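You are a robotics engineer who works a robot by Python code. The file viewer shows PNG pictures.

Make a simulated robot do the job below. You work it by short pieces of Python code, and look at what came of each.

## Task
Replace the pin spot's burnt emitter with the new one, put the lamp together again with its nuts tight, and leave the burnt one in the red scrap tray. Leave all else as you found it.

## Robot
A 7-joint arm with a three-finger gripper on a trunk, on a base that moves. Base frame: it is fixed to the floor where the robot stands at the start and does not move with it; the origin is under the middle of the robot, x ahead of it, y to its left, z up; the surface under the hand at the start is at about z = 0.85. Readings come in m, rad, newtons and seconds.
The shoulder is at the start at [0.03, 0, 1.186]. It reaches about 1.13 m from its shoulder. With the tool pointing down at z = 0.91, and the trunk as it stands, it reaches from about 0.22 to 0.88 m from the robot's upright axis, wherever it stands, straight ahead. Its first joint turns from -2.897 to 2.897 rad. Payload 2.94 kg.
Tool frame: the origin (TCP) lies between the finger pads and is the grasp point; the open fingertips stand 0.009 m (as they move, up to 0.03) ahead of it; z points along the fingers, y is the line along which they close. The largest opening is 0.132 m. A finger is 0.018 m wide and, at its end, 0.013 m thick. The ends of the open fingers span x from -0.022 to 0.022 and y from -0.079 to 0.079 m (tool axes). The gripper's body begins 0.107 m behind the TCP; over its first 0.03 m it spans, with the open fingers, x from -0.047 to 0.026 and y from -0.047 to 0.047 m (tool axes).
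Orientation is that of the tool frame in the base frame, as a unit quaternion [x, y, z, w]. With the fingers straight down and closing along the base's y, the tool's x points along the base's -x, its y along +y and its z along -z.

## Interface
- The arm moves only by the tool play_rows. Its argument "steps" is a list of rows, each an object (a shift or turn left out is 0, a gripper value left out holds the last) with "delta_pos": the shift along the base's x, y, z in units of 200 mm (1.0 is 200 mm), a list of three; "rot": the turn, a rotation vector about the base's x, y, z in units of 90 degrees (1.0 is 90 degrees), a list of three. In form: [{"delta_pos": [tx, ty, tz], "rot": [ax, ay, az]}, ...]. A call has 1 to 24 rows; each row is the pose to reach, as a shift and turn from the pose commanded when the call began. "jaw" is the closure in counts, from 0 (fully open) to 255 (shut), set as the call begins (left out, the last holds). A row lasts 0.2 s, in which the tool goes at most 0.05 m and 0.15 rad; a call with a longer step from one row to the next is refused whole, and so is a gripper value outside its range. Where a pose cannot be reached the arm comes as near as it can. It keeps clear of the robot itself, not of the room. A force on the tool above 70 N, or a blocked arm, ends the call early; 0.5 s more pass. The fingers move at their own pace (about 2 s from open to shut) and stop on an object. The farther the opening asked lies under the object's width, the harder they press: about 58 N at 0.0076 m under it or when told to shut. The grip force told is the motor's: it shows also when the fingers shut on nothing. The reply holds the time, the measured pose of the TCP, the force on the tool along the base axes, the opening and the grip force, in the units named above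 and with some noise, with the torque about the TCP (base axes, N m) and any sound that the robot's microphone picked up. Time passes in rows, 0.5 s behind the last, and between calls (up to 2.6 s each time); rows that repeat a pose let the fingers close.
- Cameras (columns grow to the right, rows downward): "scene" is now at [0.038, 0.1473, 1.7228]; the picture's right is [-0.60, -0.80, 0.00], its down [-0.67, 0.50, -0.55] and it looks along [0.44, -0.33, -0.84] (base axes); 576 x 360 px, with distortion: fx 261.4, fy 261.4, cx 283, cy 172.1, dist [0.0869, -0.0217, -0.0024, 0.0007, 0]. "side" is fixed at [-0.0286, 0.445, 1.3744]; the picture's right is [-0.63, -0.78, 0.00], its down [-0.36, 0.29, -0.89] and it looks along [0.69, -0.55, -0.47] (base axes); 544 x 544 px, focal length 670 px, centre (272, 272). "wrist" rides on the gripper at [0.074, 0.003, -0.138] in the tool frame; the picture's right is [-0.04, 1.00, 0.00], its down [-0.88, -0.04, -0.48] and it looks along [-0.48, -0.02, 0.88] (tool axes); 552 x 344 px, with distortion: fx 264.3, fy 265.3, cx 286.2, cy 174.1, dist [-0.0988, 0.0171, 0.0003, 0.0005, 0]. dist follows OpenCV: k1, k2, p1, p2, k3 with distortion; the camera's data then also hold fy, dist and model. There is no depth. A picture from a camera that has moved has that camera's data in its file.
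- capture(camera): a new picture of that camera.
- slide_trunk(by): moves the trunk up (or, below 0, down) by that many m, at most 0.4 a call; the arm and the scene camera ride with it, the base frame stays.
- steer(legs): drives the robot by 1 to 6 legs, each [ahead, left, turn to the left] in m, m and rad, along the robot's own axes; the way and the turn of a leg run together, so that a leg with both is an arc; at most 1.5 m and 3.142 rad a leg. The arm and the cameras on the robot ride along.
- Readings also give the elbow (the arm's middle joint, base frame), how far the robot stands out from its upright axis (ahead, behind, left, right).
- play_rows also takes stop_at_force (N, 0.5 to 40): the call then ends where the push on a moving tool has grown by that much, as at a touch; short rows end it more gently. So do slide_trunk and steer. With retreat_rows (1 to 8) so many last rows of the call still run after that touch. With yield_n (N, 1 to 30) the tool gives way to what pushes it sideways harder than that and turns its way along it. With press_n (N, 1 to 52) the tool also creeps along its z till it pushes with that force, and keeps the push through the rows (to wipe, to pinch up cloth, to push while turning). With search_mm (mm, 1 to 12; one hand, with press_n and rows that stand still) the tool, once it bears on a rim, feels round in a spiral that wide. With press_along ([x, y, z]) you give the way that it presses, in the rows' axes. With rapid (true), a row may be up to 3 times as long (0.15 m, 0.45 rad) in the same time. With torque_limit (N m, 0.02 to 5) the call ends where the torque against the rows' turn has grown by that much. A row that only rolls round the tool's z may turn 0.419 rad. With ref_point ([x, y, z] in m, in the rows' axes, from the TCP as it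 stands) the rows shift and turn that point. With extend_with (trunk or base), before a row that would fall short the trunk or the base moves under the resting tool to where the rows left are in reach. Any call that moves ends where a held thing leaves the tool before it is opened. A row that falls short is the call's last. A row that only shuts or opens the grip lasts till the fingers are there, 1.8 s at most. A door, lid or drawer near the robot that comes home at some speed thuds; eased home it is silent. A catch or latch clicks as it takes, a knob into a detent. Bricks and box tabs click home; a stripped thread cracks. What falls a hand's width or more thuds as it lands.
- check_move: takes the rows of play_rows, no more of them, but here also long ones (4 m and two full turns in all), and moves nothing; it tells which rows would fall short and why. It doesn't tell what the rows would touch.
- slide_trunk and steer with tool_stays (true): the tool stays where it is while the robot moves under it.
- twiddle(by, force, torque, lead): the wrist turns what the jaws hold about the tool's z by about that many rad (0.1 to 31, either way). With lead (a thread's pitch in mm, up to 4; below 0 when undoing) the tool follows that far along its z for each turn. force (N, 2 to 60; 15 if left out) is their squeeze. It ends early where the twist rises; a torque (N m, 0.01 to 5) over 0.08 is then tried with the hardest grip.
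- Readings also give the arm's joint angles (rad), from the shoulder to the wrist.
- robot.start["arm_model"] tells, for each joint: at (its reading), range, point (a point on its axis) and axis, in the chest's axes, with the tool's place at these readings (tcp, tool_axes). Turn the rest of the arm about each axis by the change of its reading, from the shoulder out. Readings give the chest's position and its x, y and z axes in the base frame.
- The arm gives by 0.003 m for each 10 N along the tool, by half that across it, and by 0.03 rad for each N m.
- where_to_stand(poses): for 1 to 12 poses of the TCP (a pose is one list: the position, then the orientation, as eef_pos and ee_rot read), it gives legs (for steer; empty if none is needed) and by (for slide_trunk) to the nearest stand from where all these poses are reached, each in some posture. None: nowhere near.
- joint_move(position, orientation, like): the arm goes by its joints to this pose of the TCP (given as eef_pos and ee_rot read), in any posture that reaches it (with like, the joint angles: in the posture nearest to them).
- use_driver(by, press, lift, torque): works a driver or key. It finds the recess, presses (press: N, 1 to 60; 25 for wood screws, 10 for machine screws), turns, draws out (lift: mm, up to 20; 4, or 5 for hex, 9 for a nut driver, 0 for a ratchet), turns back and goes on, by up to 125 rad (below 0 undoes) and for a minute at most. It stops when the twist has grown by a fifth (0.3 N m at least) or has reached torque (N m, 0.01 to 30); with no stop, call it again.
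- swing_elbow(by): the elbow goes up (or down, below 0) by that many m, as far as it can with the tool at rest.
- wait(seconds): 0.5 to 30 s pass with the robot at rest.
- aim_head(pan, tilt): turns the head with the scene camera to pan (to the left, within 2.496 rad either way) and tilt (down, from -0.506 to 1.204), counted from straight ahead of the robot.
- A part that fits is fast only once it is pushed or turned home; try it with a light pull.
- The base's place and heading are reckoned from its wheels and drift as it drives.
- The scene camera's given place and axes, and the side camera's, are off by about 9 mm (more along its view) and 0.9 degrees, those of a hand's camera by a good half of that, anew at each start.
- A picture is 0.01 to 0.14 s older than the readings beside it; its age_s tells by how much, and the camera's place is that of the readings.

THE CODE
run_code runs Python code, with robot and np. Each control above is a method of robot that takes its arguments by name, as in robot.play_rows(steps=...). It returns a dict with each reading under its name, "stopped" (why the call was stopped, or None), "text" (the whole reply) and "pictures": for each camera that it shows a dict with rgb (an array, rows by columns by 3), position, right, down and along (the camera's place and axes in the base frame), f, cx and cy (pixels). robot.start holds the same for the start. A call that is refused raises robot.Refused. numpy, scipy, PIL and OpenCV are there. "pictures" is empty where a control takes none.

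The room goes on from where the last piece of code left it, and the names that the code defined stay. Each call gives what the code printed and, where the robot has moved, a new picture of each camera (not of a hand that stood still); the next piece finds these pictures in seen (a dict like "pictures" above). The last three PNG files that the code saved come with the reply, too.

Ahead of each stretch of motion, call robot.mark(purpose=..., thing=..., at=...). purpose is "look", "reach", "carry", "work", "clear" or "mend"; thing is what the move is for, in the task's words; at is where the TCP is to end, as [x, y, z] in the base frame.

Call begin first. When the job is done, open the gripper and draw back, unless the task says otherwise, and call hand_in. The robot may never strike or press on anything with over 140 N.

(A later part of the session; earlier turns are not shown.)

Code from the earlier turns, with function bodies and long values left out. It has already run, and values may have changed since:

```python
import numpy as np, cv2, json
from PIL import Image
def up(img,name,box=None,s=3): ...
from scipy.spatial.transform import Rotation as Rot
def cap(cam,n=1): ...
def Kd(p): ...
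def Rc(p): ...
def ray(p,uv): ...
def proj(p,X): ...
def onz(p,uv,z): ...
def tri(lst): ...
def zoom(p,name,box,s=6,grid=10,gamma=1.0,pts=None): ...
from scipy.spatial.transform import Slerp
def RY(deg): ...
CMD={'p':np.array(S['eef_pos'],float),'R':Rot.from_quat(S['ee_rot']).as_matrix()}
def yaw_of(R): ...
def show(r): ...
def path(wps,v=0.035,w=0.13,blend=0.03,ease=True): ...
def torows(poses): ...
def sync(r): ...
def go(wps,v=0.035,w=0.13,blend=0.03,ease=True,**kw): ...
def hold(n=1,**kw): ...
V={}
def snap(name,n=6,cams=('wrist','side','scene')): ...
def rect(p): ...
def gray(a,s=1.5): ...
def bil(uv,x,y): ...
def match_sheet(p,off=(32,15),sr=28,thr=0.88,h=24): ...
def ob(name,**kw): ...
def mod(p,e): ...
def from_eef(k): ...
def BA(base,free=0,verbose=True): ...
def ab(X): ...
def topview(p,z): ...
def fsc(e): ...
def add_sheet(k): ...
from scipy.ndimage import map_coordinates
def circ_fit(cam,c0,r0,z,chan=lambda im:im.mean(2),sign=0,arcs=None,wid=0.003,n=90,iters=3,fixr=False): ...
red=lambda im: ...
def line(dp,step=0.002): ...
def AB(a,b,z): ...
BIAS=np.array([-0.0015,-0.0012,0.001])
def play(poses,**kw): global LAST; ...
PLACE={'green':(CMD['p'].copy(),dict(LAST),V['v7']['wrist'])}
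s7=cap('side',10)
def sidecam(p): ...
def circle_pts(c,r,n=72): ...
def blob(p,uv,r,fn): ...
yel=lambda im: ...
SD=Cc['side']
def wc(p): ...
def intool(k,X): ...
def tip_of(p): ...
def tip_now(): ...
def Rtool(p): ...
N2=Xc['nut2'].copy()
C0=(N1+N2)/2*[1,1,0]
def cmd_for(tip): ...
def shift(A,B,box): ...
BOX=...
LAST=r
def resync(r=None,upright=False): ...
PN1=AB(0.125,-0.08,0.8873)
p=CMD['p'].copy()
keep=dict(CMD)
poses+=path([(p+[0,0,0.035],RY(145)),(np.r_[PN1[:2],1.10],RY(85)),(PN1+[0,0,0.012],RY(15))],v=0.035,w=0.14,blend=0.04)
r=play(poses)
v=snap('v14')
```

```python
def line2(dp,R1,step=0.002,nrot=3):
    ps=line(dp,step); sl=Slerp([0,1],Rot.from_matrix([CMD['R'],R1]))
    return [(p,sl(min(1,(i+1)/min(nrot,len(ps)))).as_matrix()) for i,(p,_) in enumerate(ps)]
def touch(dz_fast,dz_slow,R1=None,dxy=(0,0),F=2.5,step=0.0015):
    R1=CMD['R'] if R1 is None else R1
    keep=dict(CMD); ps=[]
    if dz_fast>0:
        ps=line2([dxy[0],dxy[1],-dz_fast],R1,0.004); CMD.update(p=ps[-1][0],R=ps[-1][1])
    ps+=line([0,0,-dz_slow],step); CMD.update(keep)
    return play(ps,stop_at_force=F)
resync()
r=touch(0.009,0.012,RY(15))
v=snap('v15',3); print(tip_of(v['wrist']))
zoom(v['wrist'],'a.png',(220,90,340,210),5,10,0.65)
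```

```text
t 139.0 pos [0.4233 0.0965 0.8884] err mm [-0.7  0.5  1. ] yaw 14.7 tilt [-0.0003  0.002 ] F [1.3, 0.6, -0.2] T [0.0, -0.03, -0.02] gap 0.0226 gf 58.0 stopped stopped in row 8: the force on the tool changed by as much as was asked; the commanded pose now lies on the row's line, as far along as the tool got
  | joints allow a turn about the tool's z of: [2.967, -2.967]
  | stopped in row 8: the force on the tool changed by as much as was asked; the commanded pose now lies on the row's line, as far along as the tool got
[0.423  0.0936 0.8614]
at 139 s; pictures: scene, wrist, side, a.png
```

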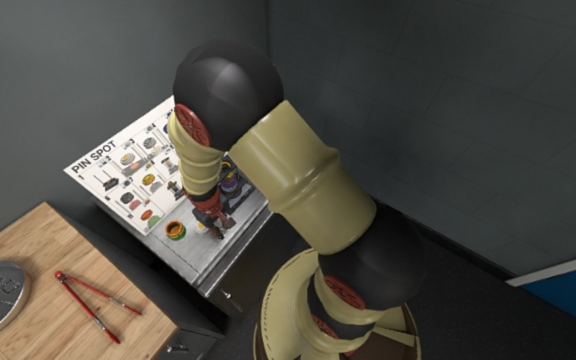

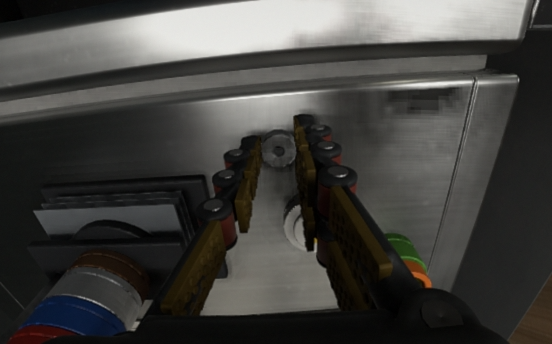

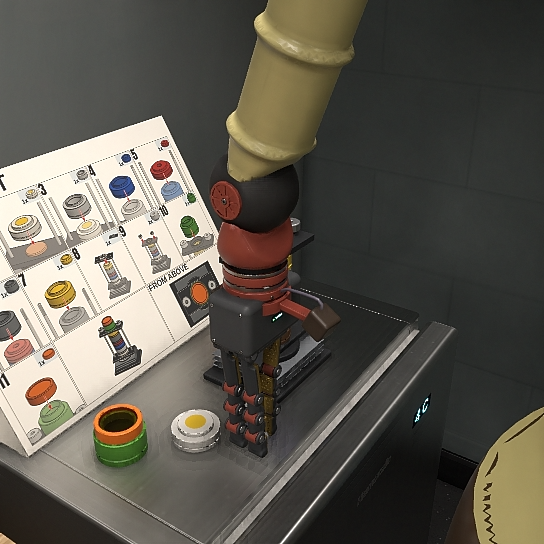

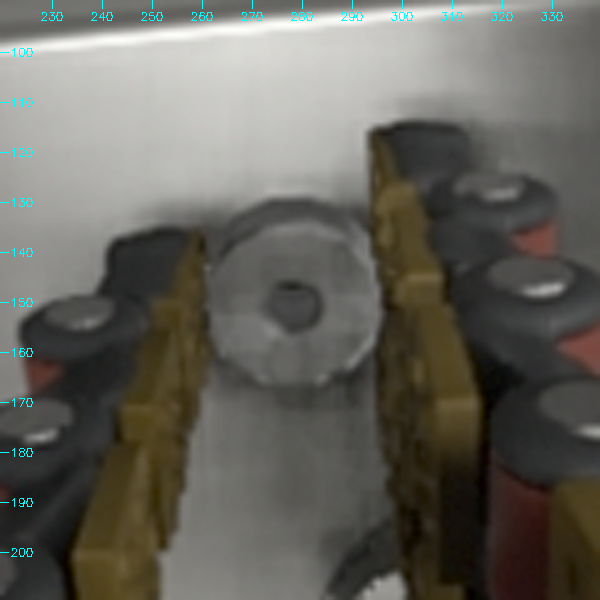

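```python
PLACE['n1']=(CMD['p'].copy(),dict(LAST),V['v15']['wrist'])
robot.mark(purpose='clear',thing='near nut',at=[0.423,0.096,0.95])
r=hold(1,jaw=186)
v=snap('v16',4,('wrist',))
t2=cmd_for([N2[0]+0.0003,N2[1],1.0368])
robot.mark(purpose='reach',thing='far nut',at=[float(x) for x in t2])
p=CMD['p'].copy()
r=go([(p+[0,0,0.04],None),(np.r_[p[:2],1.105],RY(0)),(np.r_[t2[:2],1.105],RY(-23)),(t2+[0,0,0.02],None)],v=0.04,blend=0.04)
v=snap('v17'); print(tip_of(v['wrist']))
W=wc(v['wrist'])
c2,rr,e,E2=circ_fit(W,N2,0.0042,1.0414,sign=+1,wid=0.002); print(c2,rr,e)
zoom(v['wrist'],'a.png',(190,60,380,260),5,10,0.65,E2)
zoom(v['side'],'b.png',(205,170,335,282),8,5,0.6)
zoom(v['side'],'c.png',(160,390,310,490),6,10,0.6)
```

```text
t 140.0 pos [0.4217 0.0958 0.8882] err mm [-2.3 -0.2  0.8] yaw 14.7 tilt [-0.0003  0.002 ] F [-0.7, 0.1, -0.3] T [0.02, -0.03, 0.01] gap 0.0358 gf 0.0 stopped None
  | mean force: [-0.01, 0.08, 0.33]
  | joints allow a turn about the tool's z of: [2.967, -2.967]
t 143.2 pos [ 0.5441 -0.0491  1.0832] err mm [-1.  -0.4  0.4] yaw -23.2 tilt [-0.0012  0.0043] F [-0.2, -0.4, -0.6] T [-0.01, -0.02, -0.01] gap 0.0358 gf 0.7 stopped None
  | joints allow a turn about the tool's z of: [2.618, -3.316]
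[ 0.5428 -0.051   1.0565]
[ 0.5419 -0.0523  1.0414] 0.004267781565489713 7.940743735489848e-05
at 143 s; pictures: scene, wrist, side, a.png, b.png, c.png
```

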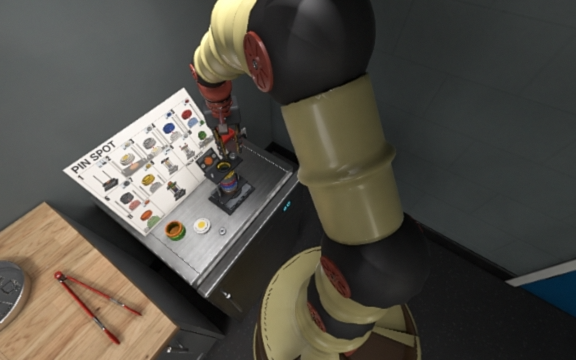

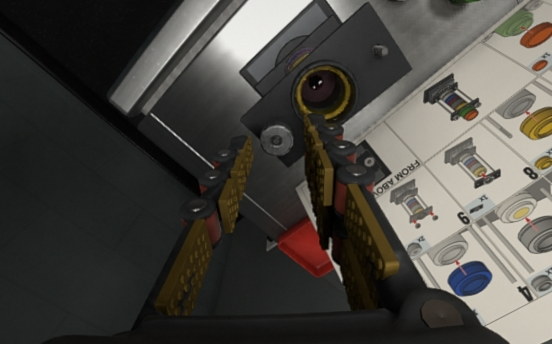

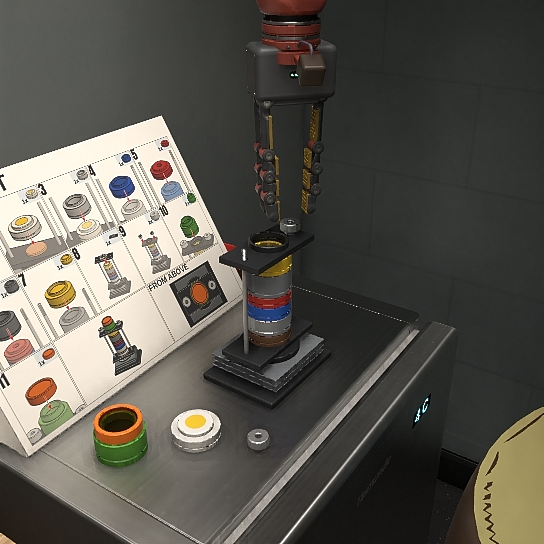

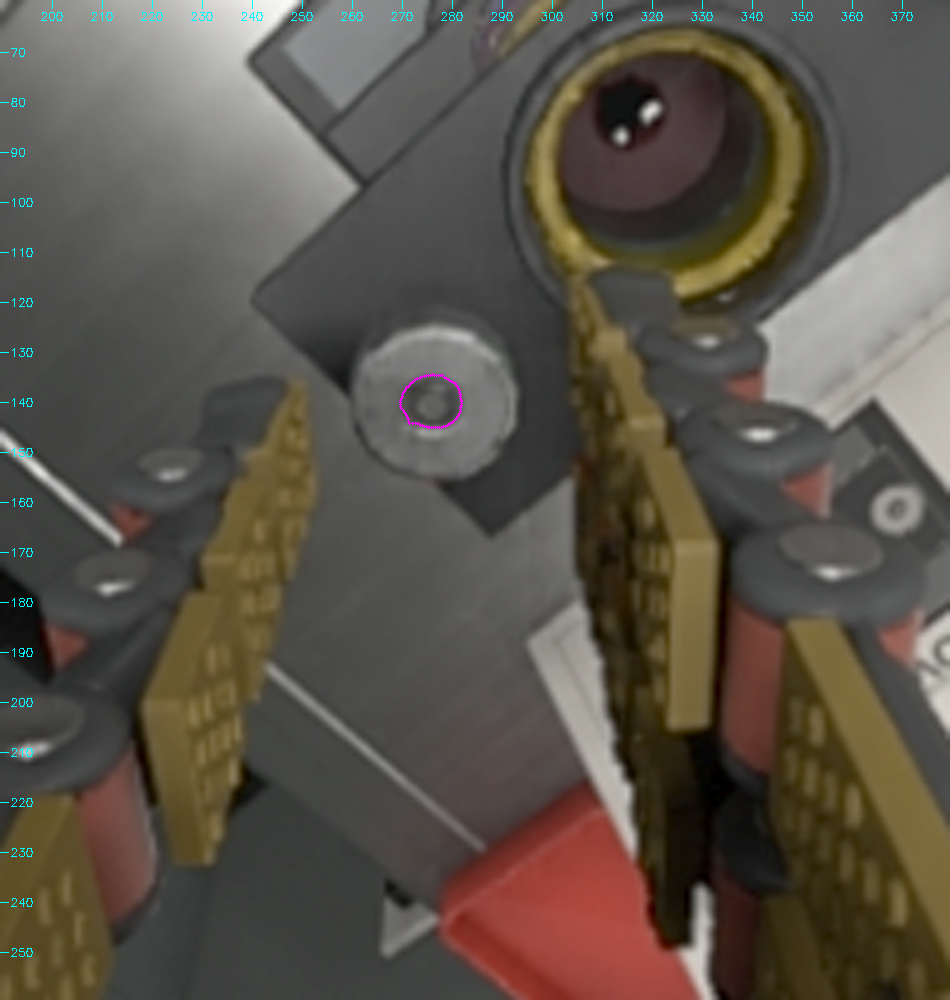

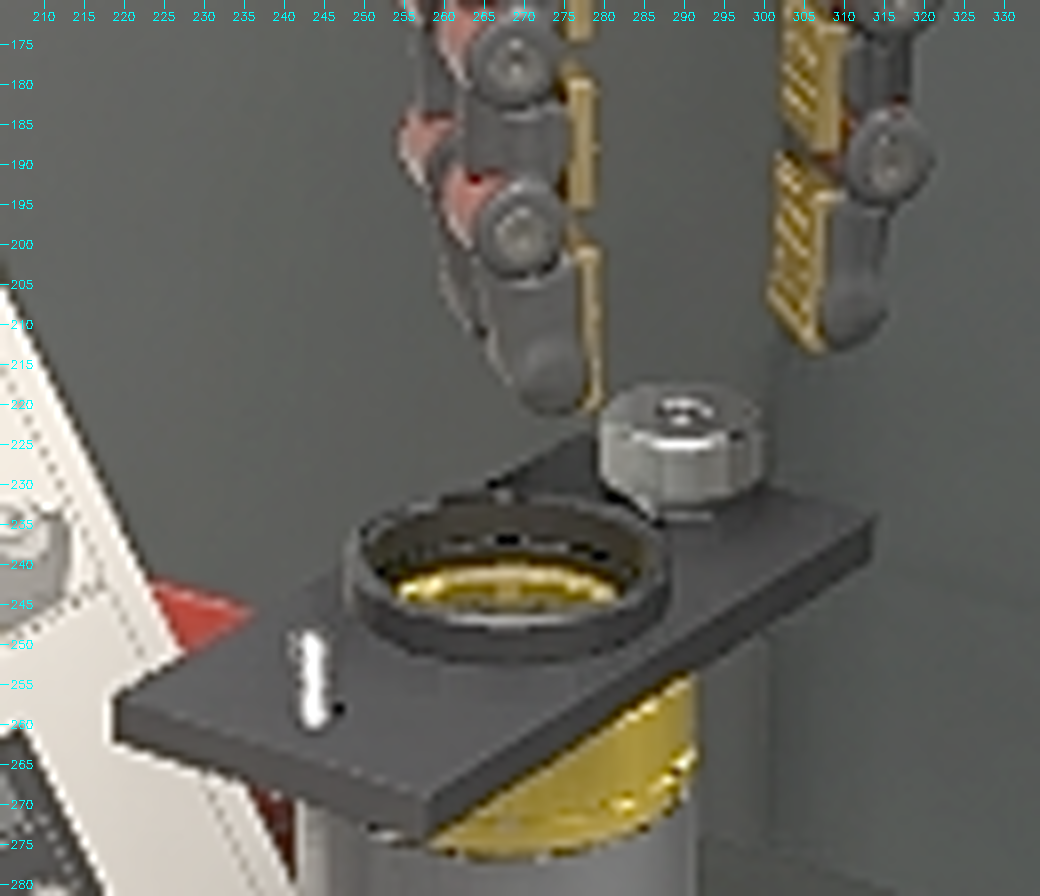

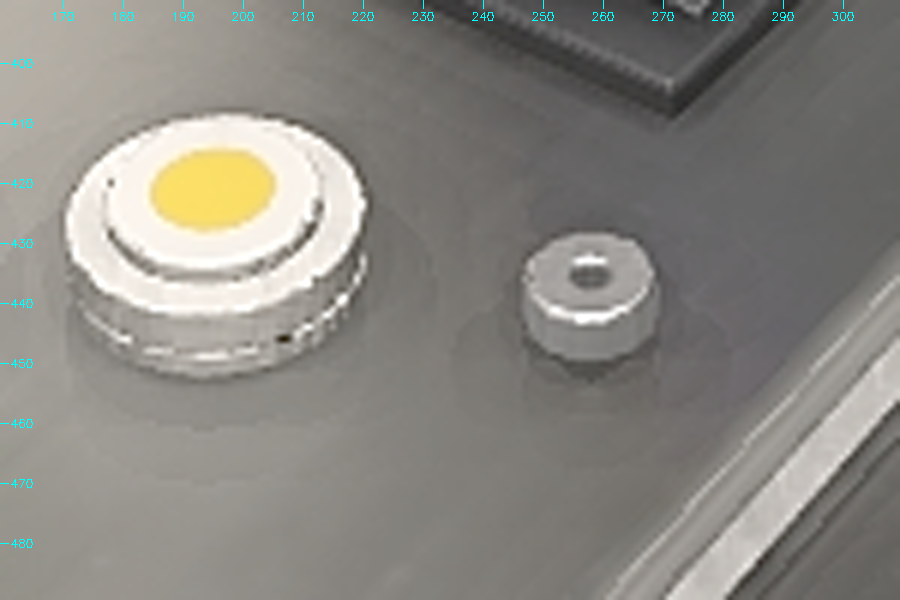

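```python
r=play(line2([-0.0008,-0.0014,-0.0195],RY(-23),0.005),jaw=194,stop_at_force=4)
v=snap('v18',4); print(tip_of(v['wrist']))
W=wc(v['wrist'])
c2,rr,e,E2=circ_fit(W,N2,0.0042,1.0414,sign=+1,wid=0.002); print(c2,rr,e)
zoom(v['side'],'b.png',(235,190,335,262),9,5,0.6)
```

```text
t 144.8 pos [ 0.5427 -0.0503  1.0656] err mm [-1.7 -0.3  0.9] yaw -23.2 tilt [-0.0051  0.0051] F [-1.3, 1.2, 1.1] T [0.04, 0.0, 0.04] gap 0.0316 gf 0.1 stopped stopped in row 4: the force on the tool changed by as much as was asked; the commanded pose now lies on the row's line, as far along as the tool got
  | joints allow a turn about the tool's z of: [2.618, -3.316]
  | stopped in row 4: the force on the tool changed by as much as was asked; the commanded pose now lies on the row's line, as far along as the tool got
[ 0.5426 -0.0537  1.0376]
[ 0.5424 -0.0539  1.0414] 0.004141411542925564 0.00014694228028988305
at 145 s; pictures: scene, wrist, side, b.png
```

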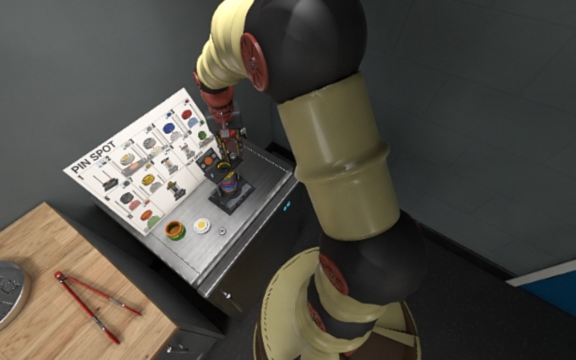

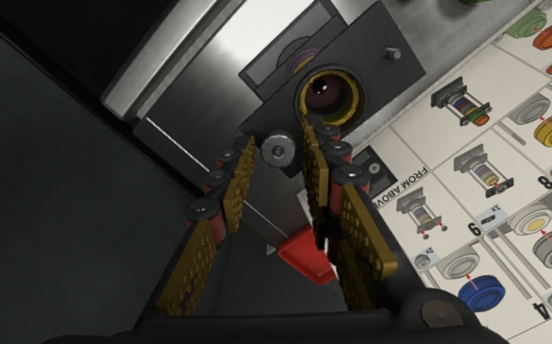

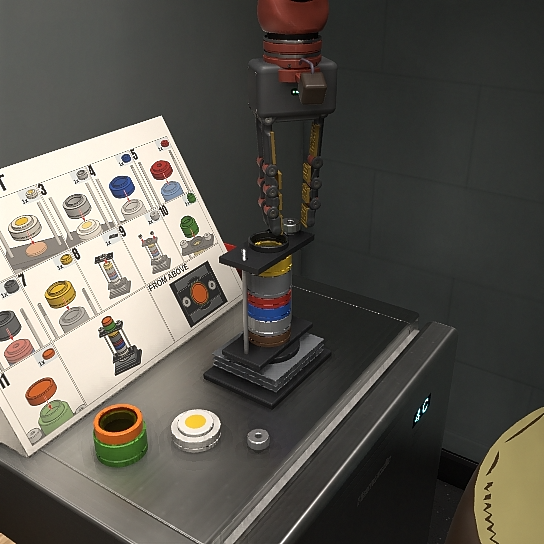

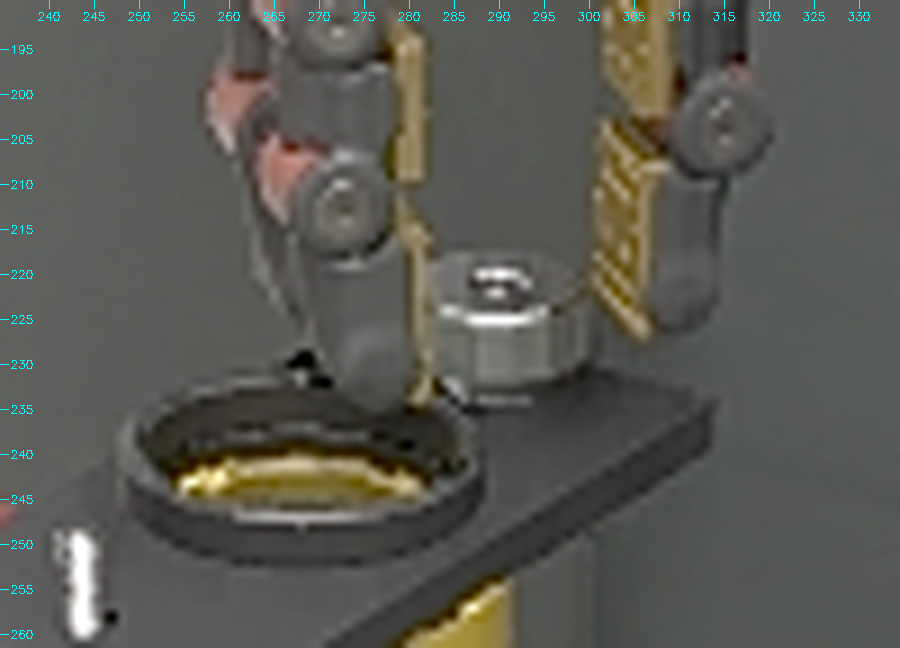

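```python
r=play(line([0,0,0.001],0.001)); print(tip_now())
robot.mark(purpose='work',thing='far nut',at=[float(x) for x in r['eef_pos']])
r=robot.twiddle(by=-31,force=15,torque=0.8,lead=-0.8); LAST=r; show(r); print(r['joint angles'])
v=snap('v19',4); print(tip_of(v['wrist']))
for n,b in BOX.items(): print(n,shift(s7,v['side'],b))
zoom(v['wrist'],'a.png',(190,60,380,260),4,10,0.65)
zoom(v['side'],'b.png',(205,190,335,282),8,5,0.6)
```

```text
t 145.7 pos [ 0.5424 -0.0499  1.0661] err mm [-2.   0.1  0.4] yaw -23.2 tilt [-0.0051  0.0051] F [0.1, 0.6, -0.1] T [0.04, 0.05, -0.01] gap 0.0316 gf 0.0 stopped None
  | joints allow a turn about the tool's z of: [2.618, -3.316]
[ 0.5416 -0.0529  1.0381]
t 218.4 pos [ 0.5439 -0.0511  1.0692] err mm [-0.5 -1.1  3.5] yaw 146.9 tilt [-0.013  -0.0086] F [0.4, 0.4, 0.4] T [0.01, -0.02, 0.01] gap 0.0348 gf 0.1 stopped None
  | mean force: [-0.03, -0.21, -0.41]
  | fingers rolled: -18.675
  | strokes: 7
[0.096, 0.063, 0.518, 1.688, -0.01, 0.881, -2.653]
[ 0.5447 -0.0519  1.0422]
base (array([-0.2568,  0.0238]), 0.19)
baseR (array([-0.0941, -0.0144]), 0.09)
baseL (array([-0.1645, -0.0493]), 0.07)
stack (array([-0.6048, -0.1381]), 0.34)
plateFR (array([-14.0647,   8.8068]), 0.69)
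nut2 (array([-0.6078, -1.6998]), 0.54)
plateFL (array([-0.4749, -0.4147]), 0.35)
at 218 s; pictures: scene, wrist, side, a.png, b.png
```

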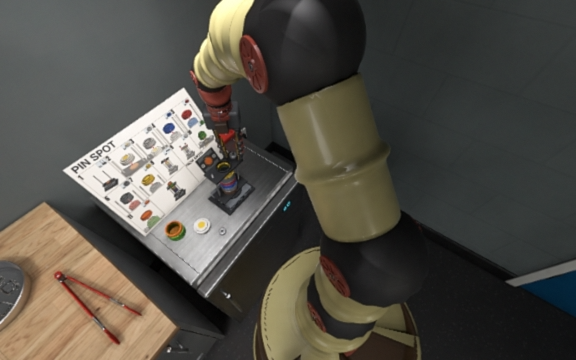

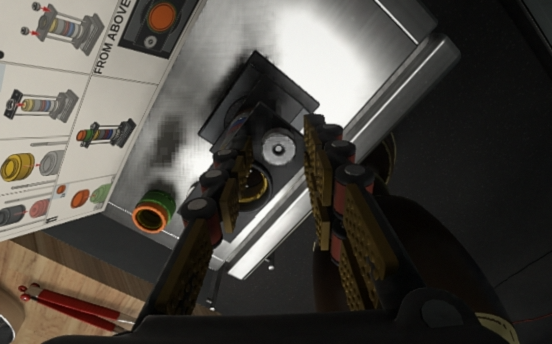

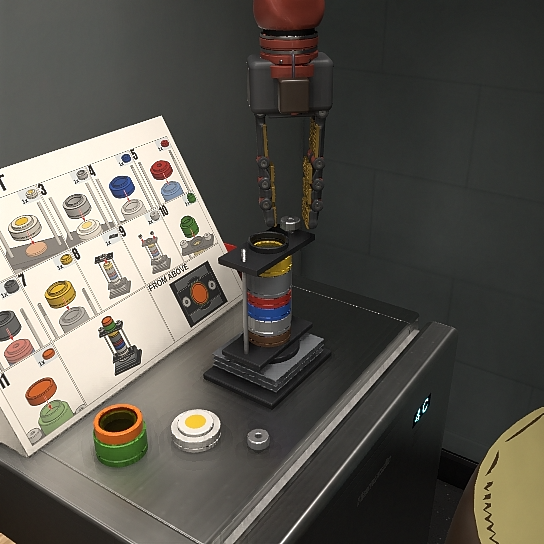

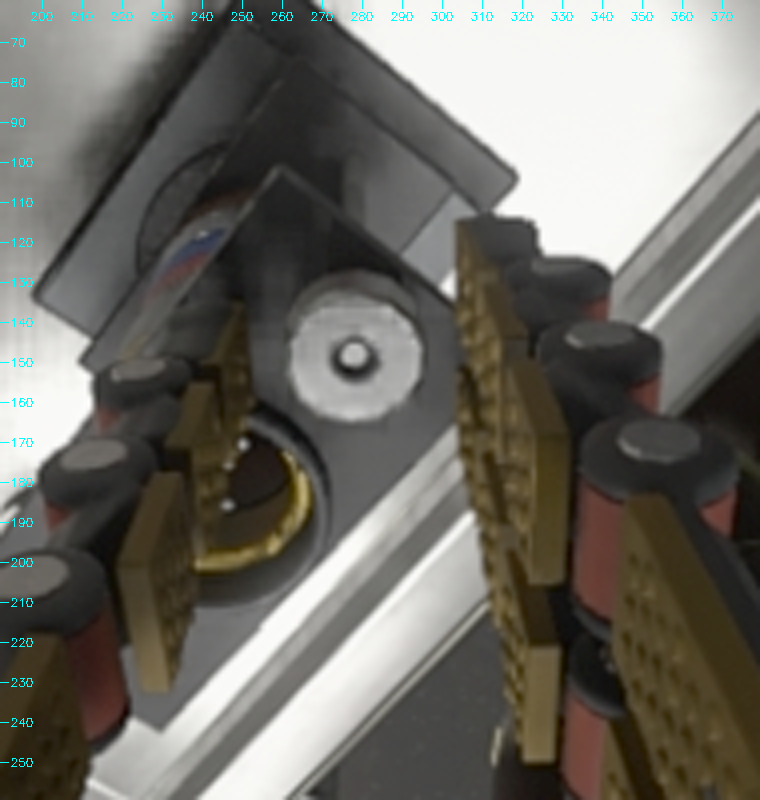

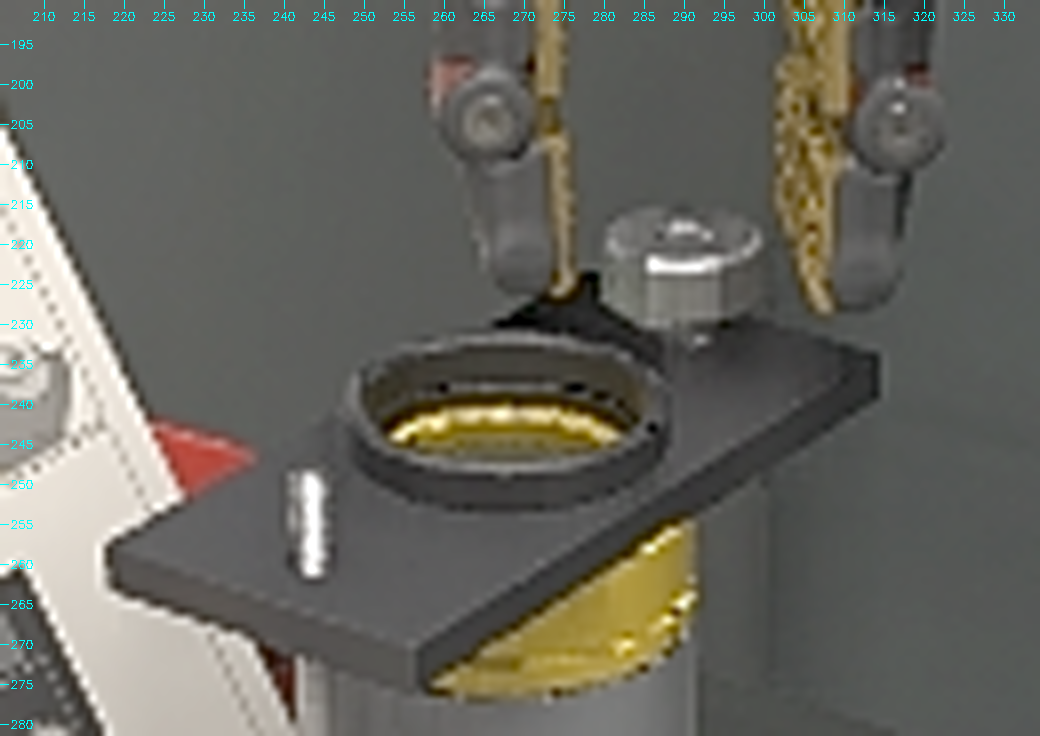

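```python
r=robot.twiddle(by=-16,force=15,torque=0.5,lead=-0.4); LAST=r; show(r); print(r['joint angles'])
v=snap('v20',4); print(tip_of(v['wrist']))
for n in ('base','baseR','baseL','stack'): print(n,shift(s7,v['side'],BOX[n]))
zoom(v['wrist'],'a.png',(190,60,380,260),4,10,0.65)
zoom(v['side'],'b.png',(205,190,335,282),8,5,0.6)
```

```text
t 260.4 pos [ 0.5438 -0.0503  1.0761] err mm [-0.6 -0.3 10.4] yaw 147.1 tilt [-0.0017 -0.0058] F [0.6, -0.7, 0.3] T [0.0, -0.04, -0.02] gap 0.0228 gf 57.7 stopped it has come off its thread and is still held
  | fingers rolled: -9.425
  | strokes: 4
  | stopped: it has come off its thread and is still held
[0.099, 0.049, 0.513, 1.695, -0.007, 0.881, -2.665]
[ 0.5432 -0.0528  1.0474]
base (array([-0.26  ,  0.0387]), 0.2)
baseR (array([-0.1003, -0.0143]), 0.09)
baseL (array([-0.1784, -0.0479]), 0.07)
stack (array([-0.5554, -0.1131]), 0.33)
at 260 s; pictures: scene, wrist, side, a.png, b.png
```

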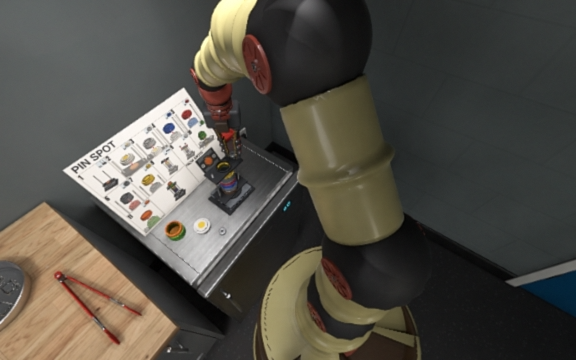

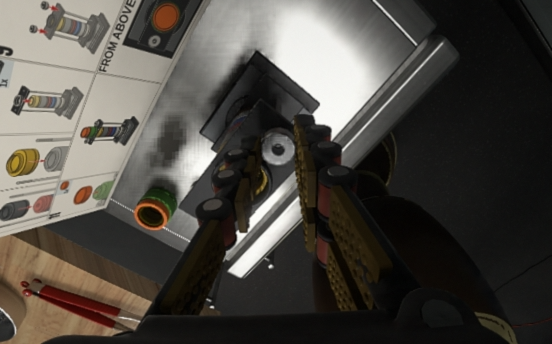

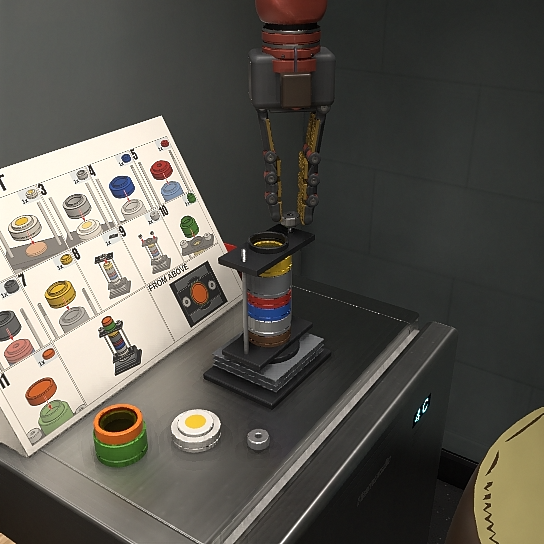

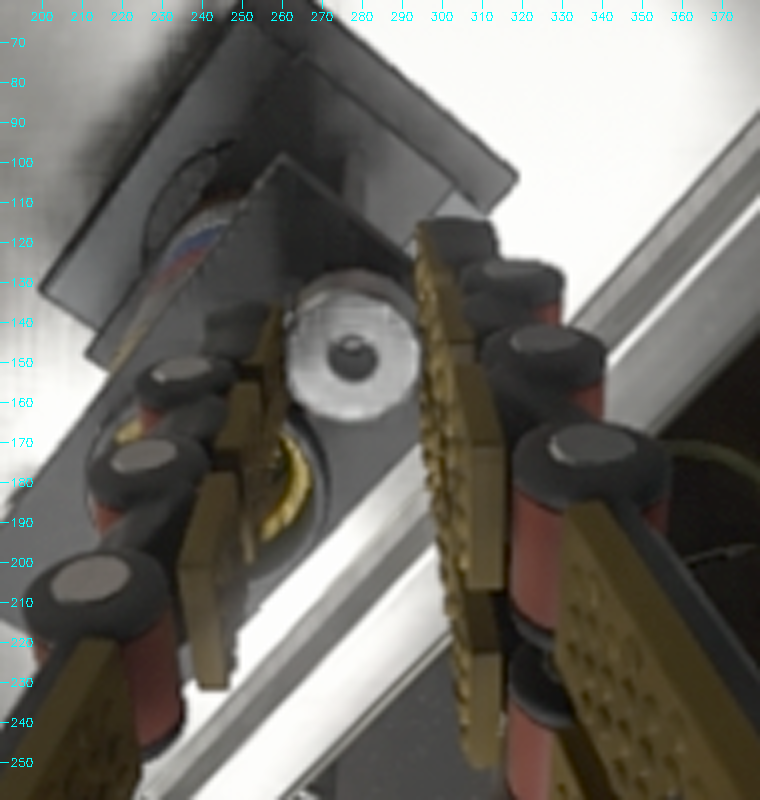

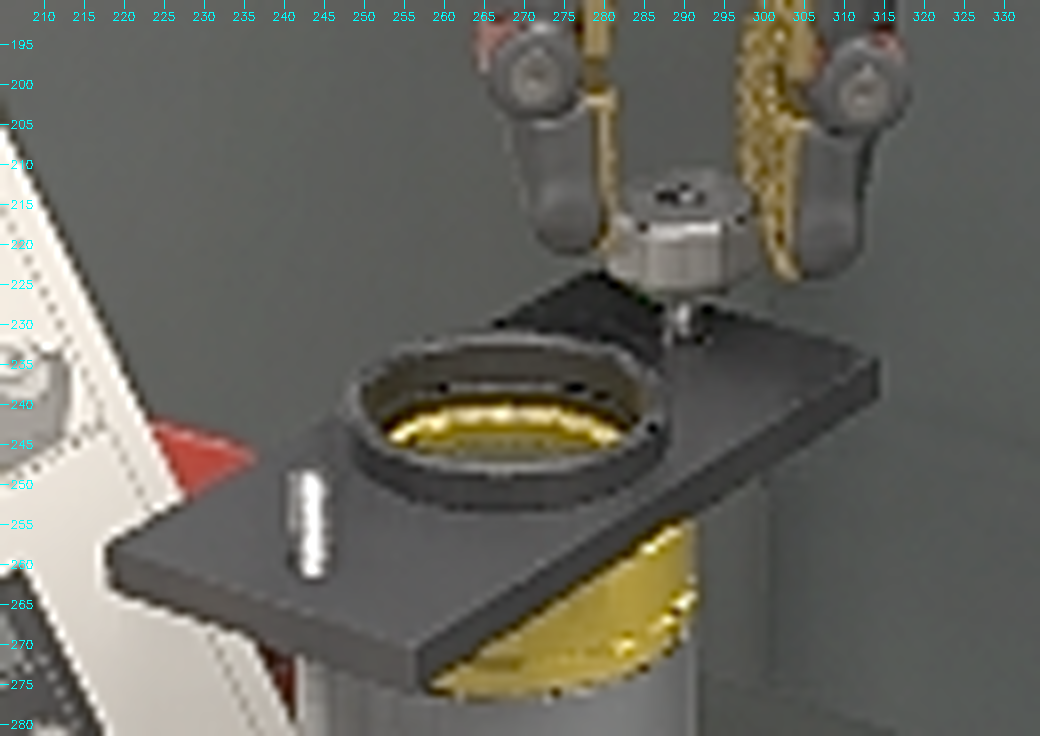

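```python
def chain(*parts):
    """parts: functions giving pose lists, each starting where the last ends"""
    keep=dict(CMD); out=[]
    for f in parts:
        ps=f(); out+=ps; CMD.update(p=ps[-1][0].copy(),R=ps[-1][1].copy())
    CMD.update(keep); return out
resync(upright=True)
YB=105.5
PN2=AB(0.21,-0.072,0.8899)
robot.mark(purpose='carry',thing='far nut',at=[float(x) for x in PN2])
p=CMD['p'].copy()
poses=chain(lambda:line([0,0,0.016],0.006),lambda:path([(p+[0,0,0.035],None),(np.r_[PN2[:2],1.10],RY(YB)),(PN2+[0,0,0.010],None)],v=0.04,w=0.14,blend=0.05))
r=play(poses)
v=snap('v21',3); print(tip_of(v['wrist']))
```

```text
t 264.2 pos [0.4094 0.1816 0.9005] err mm [-0.3  0.3  0.6] yaw 105.7 tilt [-0.0052 -0.0036] F [0.5, 0.7, -0.1] T [0.0, -0.01, 0.02] gap 0.0228 gf 57.7 stopped None
  | joints allow a turn about the tool's z of: [4.363, -1.571]
[0.4107 0.1796 0.8742]
at 264 s; pictures: scene, wrist, side
```

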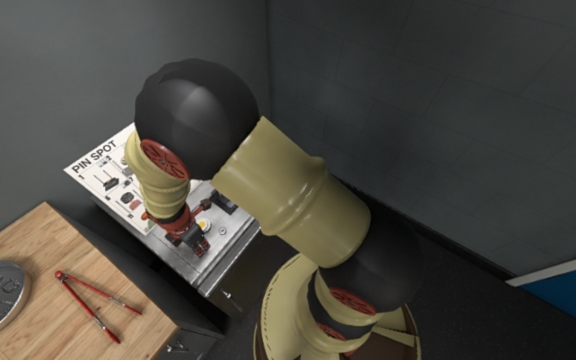

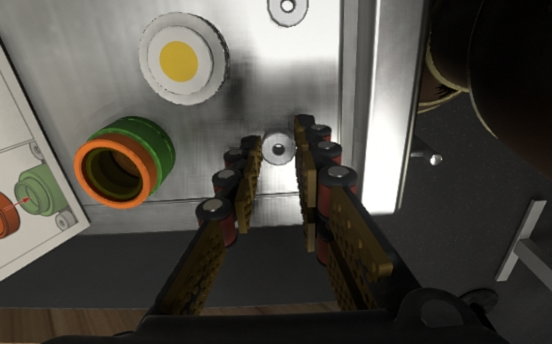

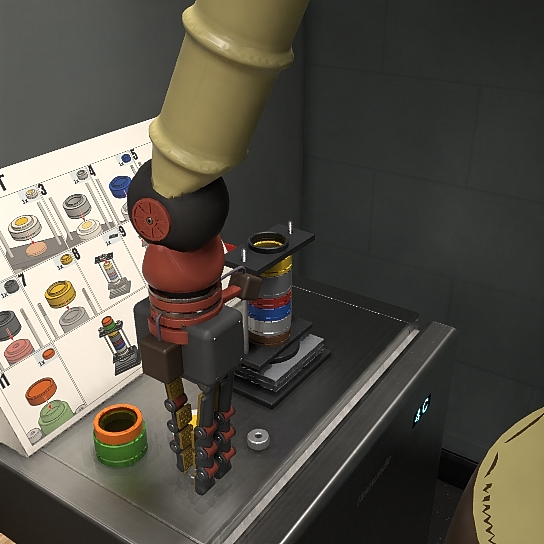

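```python
assert LAST['stopped'] is None and 0.02<LAST['finger_gap']<0.025
r=touch(0.005,0.012)
v=snap('v22',3); print(tip_of(v['wrist']))
```

```text
t 266.4 pos [0.408  0.1801 0.8889] err mm [-1.7 -1.2  1. ] yaw 105.7 tilt [-0.004 -0.002] F [0.5, -0.5, 0.9] T [0.03, 0.0, 0.03] gap 0.0228 gf 58.0 stopped stopped in row 8: the force on the tool changed by as much as was asked; the commanded pose now lies on the row's line, as far along as the tool got
  | joints allow a turn about the tool's z of: [4.363, -1.571]
  | stopped in row 8: the force on the tool changed by as much as was asked; the commanded pose now lies on the row's line, as far along as the tool got
[0.4092 0.1773 0.861 ]
at 266 s; pictures: scene, wrist, side
```

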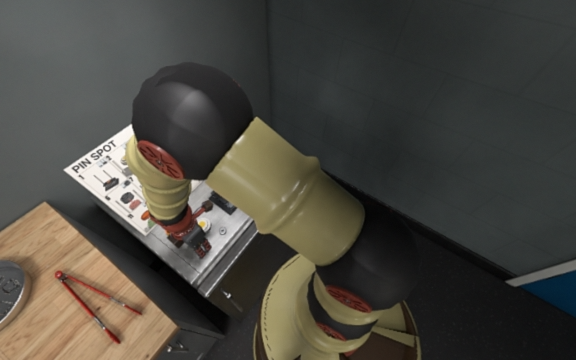

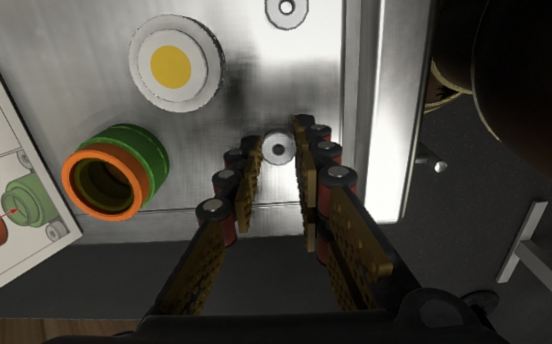

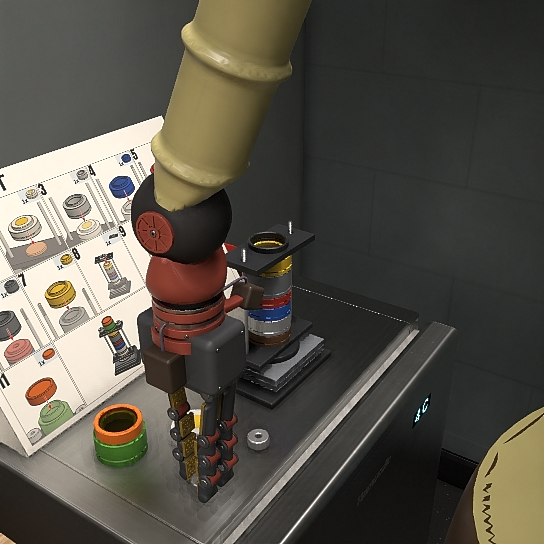

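```python
PLACE['n2']=(CMD['p'].copy(),dict(LAST),V['v22']['wrist'])
robot.mark(purpose='clear',thing='far nut',at=[0.408,0.18,0.95])
r=hold(1,jaw=186)
v=snap('v23',4,('wrist',))
t3=cmd_for([C0[0]+0.0003,C0[1],1.0234])
robot.mark(purpose='reach',thing='top plate',at=[float(x) for x in t3])
p=CMD['p'].copy()
r=go([(p+[0,0,0.05],None),(np.r_[p[:2],1.105],None),(np.r_[t3[:2],1.105],None),(t3+[0,0,0.025],None)],v=0.04,blend=0.04,jaw=116)
v=snap('v24'); print(tip_of(v['wrist']),yaw_of(Rtool(v['wrist'])))
zoom(v['wrist'],'a.png',(180,20,380,260),5,10,0.6)
def tipcorners(p,gap,dz):
    Rt=Rtool(p); tp=tip_of(p); g=gap/2
    return np.array([tp+Rt@np.array([x,y,dz]) for x,y in [(0.022,g),(0.004,g),(-0.004,g),(-0.022,g),(0.009,-g),(-0.009,-g)]])
ims_=[]
for k,box in (('v12',(210,225,280,270)),('v19',(255,200,325,245)),('v24',(228,205,318,250))):
    ims_.append(cv2.resize(zoom(V[k]['side'],None,box,12,5,0.6,proj(SD,tipcorners(V[k]['wrist'],V[k]['r']['finger_gap'],0.003))),(840,540 if k!='v24' else 420)))
Image.fromarray(np.vstack(ims_)).save('b.png')
```

```text
t 267.4 pos [0.4073 0.1795 0.8887] err mm [-2.4 -1.8  0.8] yaw 105.5 tilt [-0.0036 -0.0048] F [-0.5, -0.8, 0.2] T [0.02, -0.01, 0.01] gap 0.0358 gf 0.1 stopped None
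  | mean force: [0.03, -0.13, 0.3]
  | joints allow a turn about the tool's z of: [4.363, -1.571]
t 270.7 pos [ 0.529  -0.0063  1.0746] err mm [-3.4 -2.7  0.2] yaw 105.5 tilt [-0.0064 -0.0052] F [0.8, 0.0, 0.2] T [-0.05, 0.0, 0.0] gap 0.0719 gf 0.0 stopped None
  | joints allow a turn about the tool's z of: [4.712, -1.047]
[ 0.5309 -0.0091  1.0475] 105.57789794355982
at 271 s; pictures: scene, wrist, side, a.png, b.png
```

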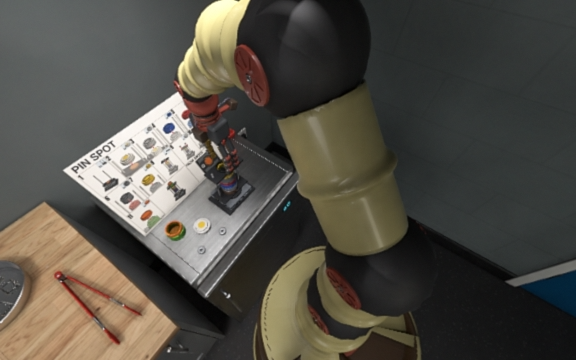

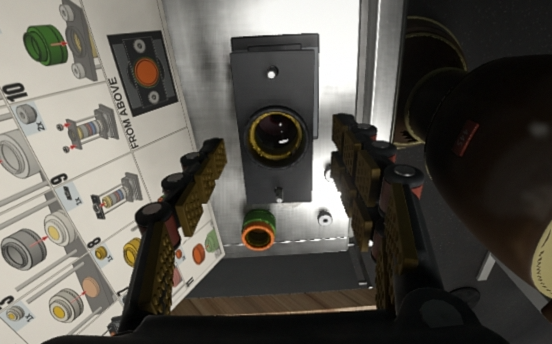

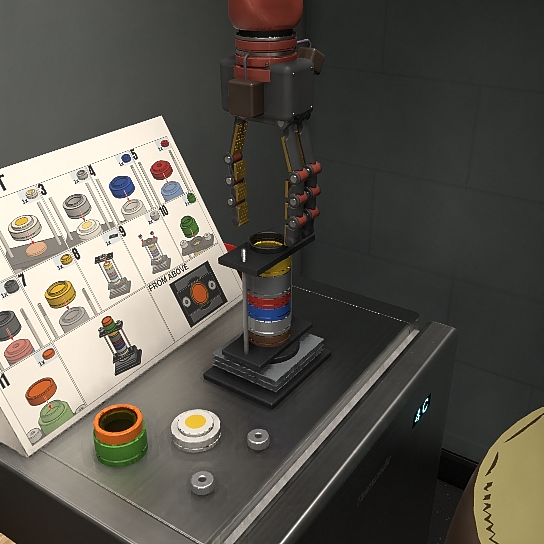

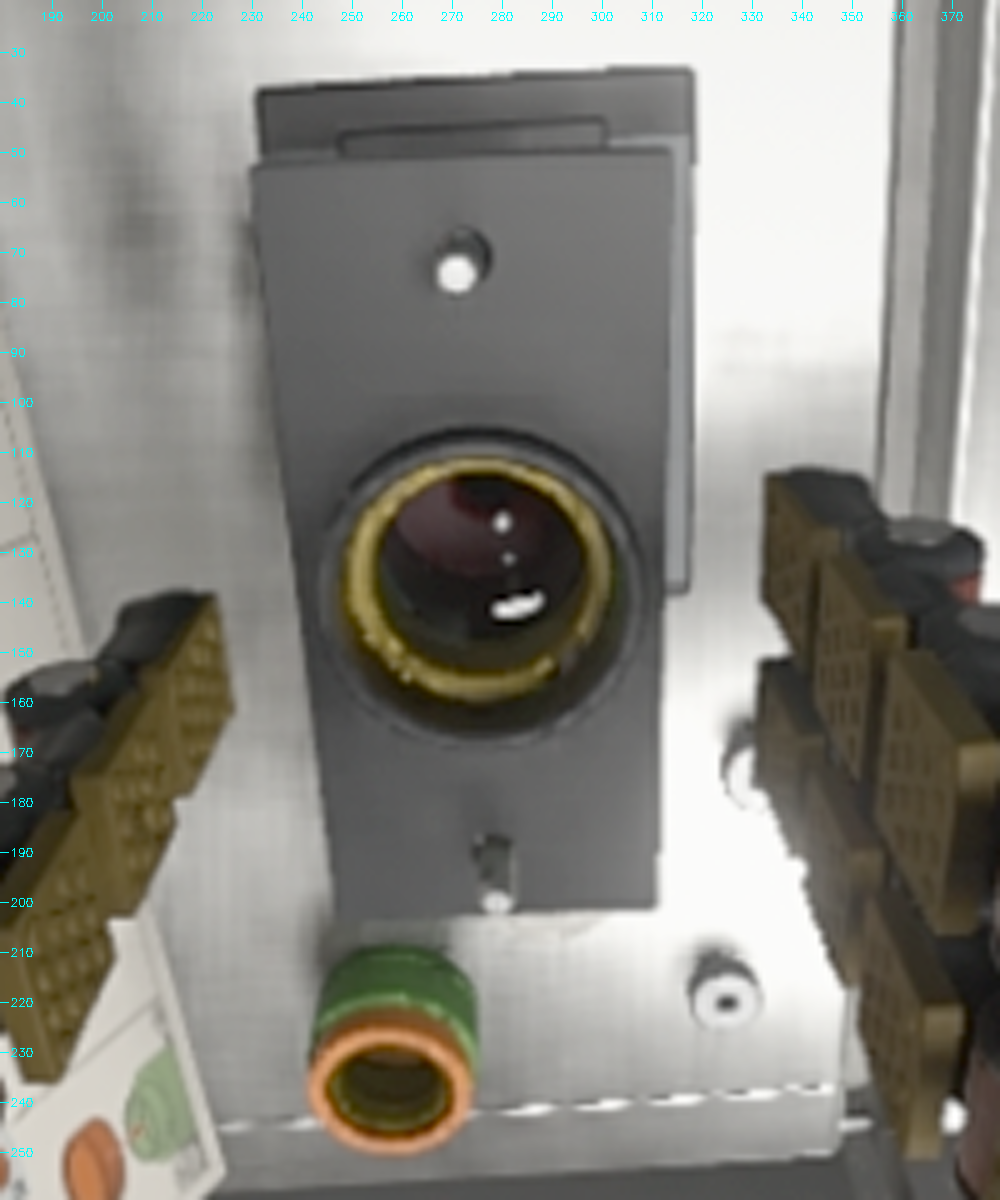

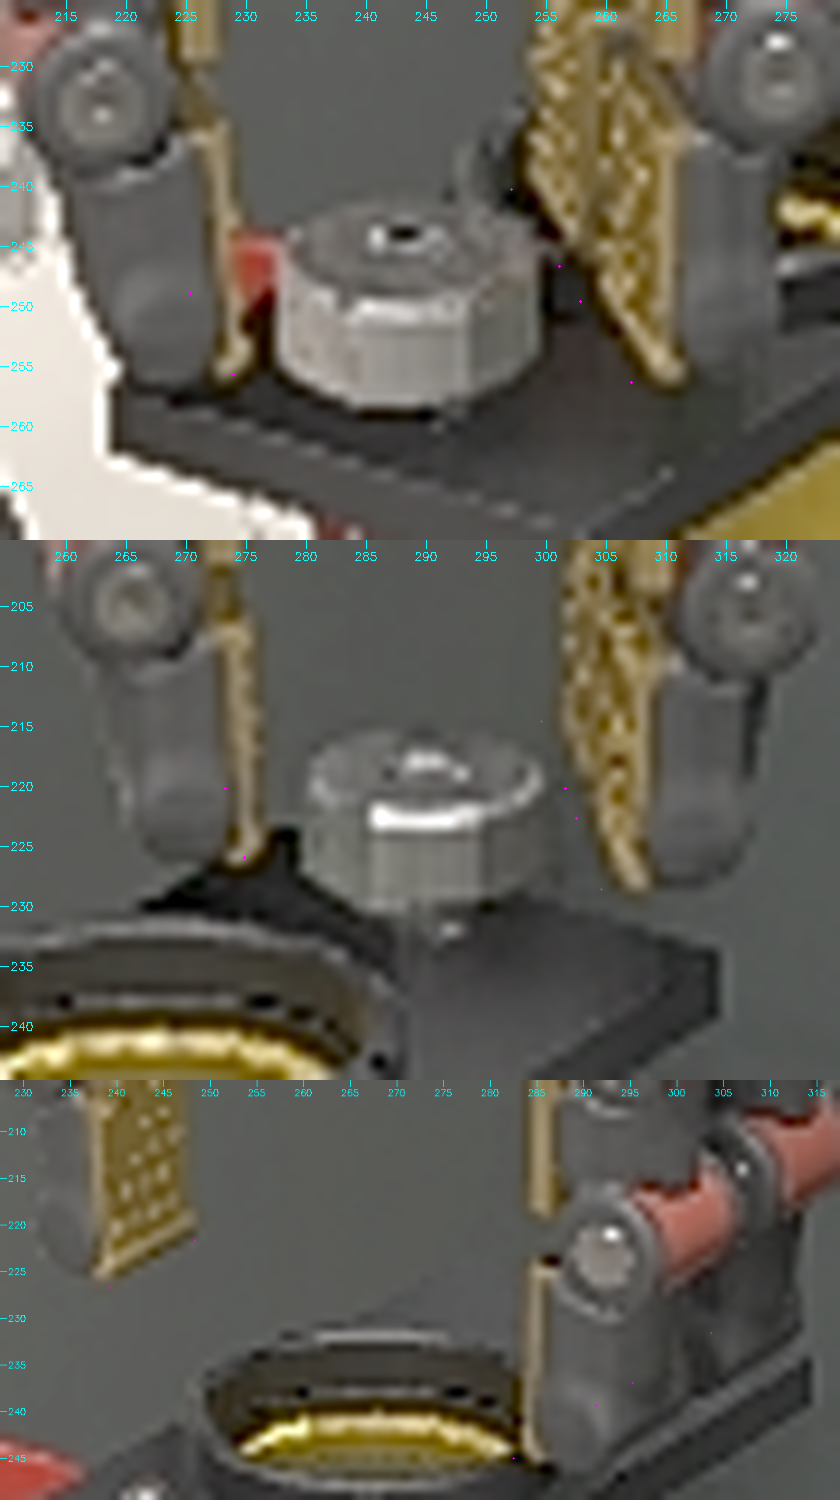

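```python
def inT(p,X):
    """point in tool axes, from the nominal tip point"""
    return Rtool(p).T@(np.array(X)-tip_of(p))
def edge_pts(cam,A,B,z,wid=0.003,n=25,sign=0,chan=lambda im:im.mean(2)):
    img=cv2.GaussianBlur(chan(cam['rgb'].astype(np.float32)),(0,0),0.6)
    A=np.array(A[:2]);B=np.array(B[:2]); d=(B-A)/np.linalg.norm(B-A); nn=np.array([d[1],-d[0]])
    ds=np.linspace(-wid,wid,61); Q=(A+np.linspace(0,1,n)[:,None]*(B-A))[:,None,:]+ds[None,:,None]*nn
    uv=proj(cam,np.c_[Q.reshape(-1,2),np.full(n*61,z)]); I=map_coordinates(img,[uv[:,1],uv[:,0]],order=3,mode='nearest').reshape(n,61)
    g=np.gradient(I,axis=1); g=np.abs(g) if sign==0 else g*sign
    return np.c_[Q[np.arange(n),g[:,1:-1].argmax(1)+1],np.full(n,z)]
P24=V['v24']['wrist'];W=wc(P24)
for z in (1.0245,1.0255,1.0265):
    cs=np.array([onz(W,uv,z) for uv in [(229.7,52.9),(313.9,49.3),(310.9,201.1),(246.5,203.1)]])
    print(z,cs.mean(0),[round(np.linalg.norm(cs[i]-cs[(i+1)%4]),4) for i in range(4)],np.degrees(np.arctan2(*(cs[3]+cs[2]-cs[0]-cs[1])[1::-1])))
for z in (1.039,1.040,1.041): print([onz(W,uv,z) for uv in [(270.7,74.1),(278.7,199.9)]])
print(tri([(W,(270.7,74.1)),(wc(V['v19']['wrist']),(277.7,147.8))]))
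print(tri([(W,(278.7,199.9)),(SD,(243,249.2))]))
print(circ_fit(W,C0,0.0193,1.024,chan=lambda im:im[...,0]-im[...,2],sign=-1,wid=0.003)[:3])
```

```text
1.0245 [ 0.5329 -0.0089  1.0245] [np.float64(0.0559), np.float64(0.1202), np.float64(0.0558), np.float64(0.1197)] 104.81293140053731
1.0255 [ 0.5329 -0.0093  1.0255] [np.float64(0.0556), np.float64(0.1196), np.float64(0.0555), np.float64(0.119)] 104.81293140053732
1.0265 [ 0.533  -0.0096  1.0265] [np.float64(0.0553), np.float64(0.119), np.float64(0.0552), np.float64(0.1184)] 104.81293140053725
[array([ 0.5457, -0.0541,  1.039 ]), array([0.5201, 0.0373, 1.039 ])]
[array([ 0.5457, -0.0542,  1.04  ]), array([0.5202, 0.0366, 1.04  ])]
[array([ 0.5457, -0.0543,  1.041 ]), array([0.5204, 0.036 , 1.041 ])]
(array([ 0.546 , -0.0539,  1.0456]), [np.float64(0.0010967227065812237), np.float64(0.0010967227065813107)])
(array([0.5198, 0.0368, 1.0391]), [np.float64(0.0004878975071670892), np.float64(0.00048789750716709754)])
(array([ 0.5336, -0.0088,  1.024 ]), np.float64(0.019269518456282043), np.float64(0.00026669907641661134))
at 271 s; pictures: none, as the robot has not moved
```

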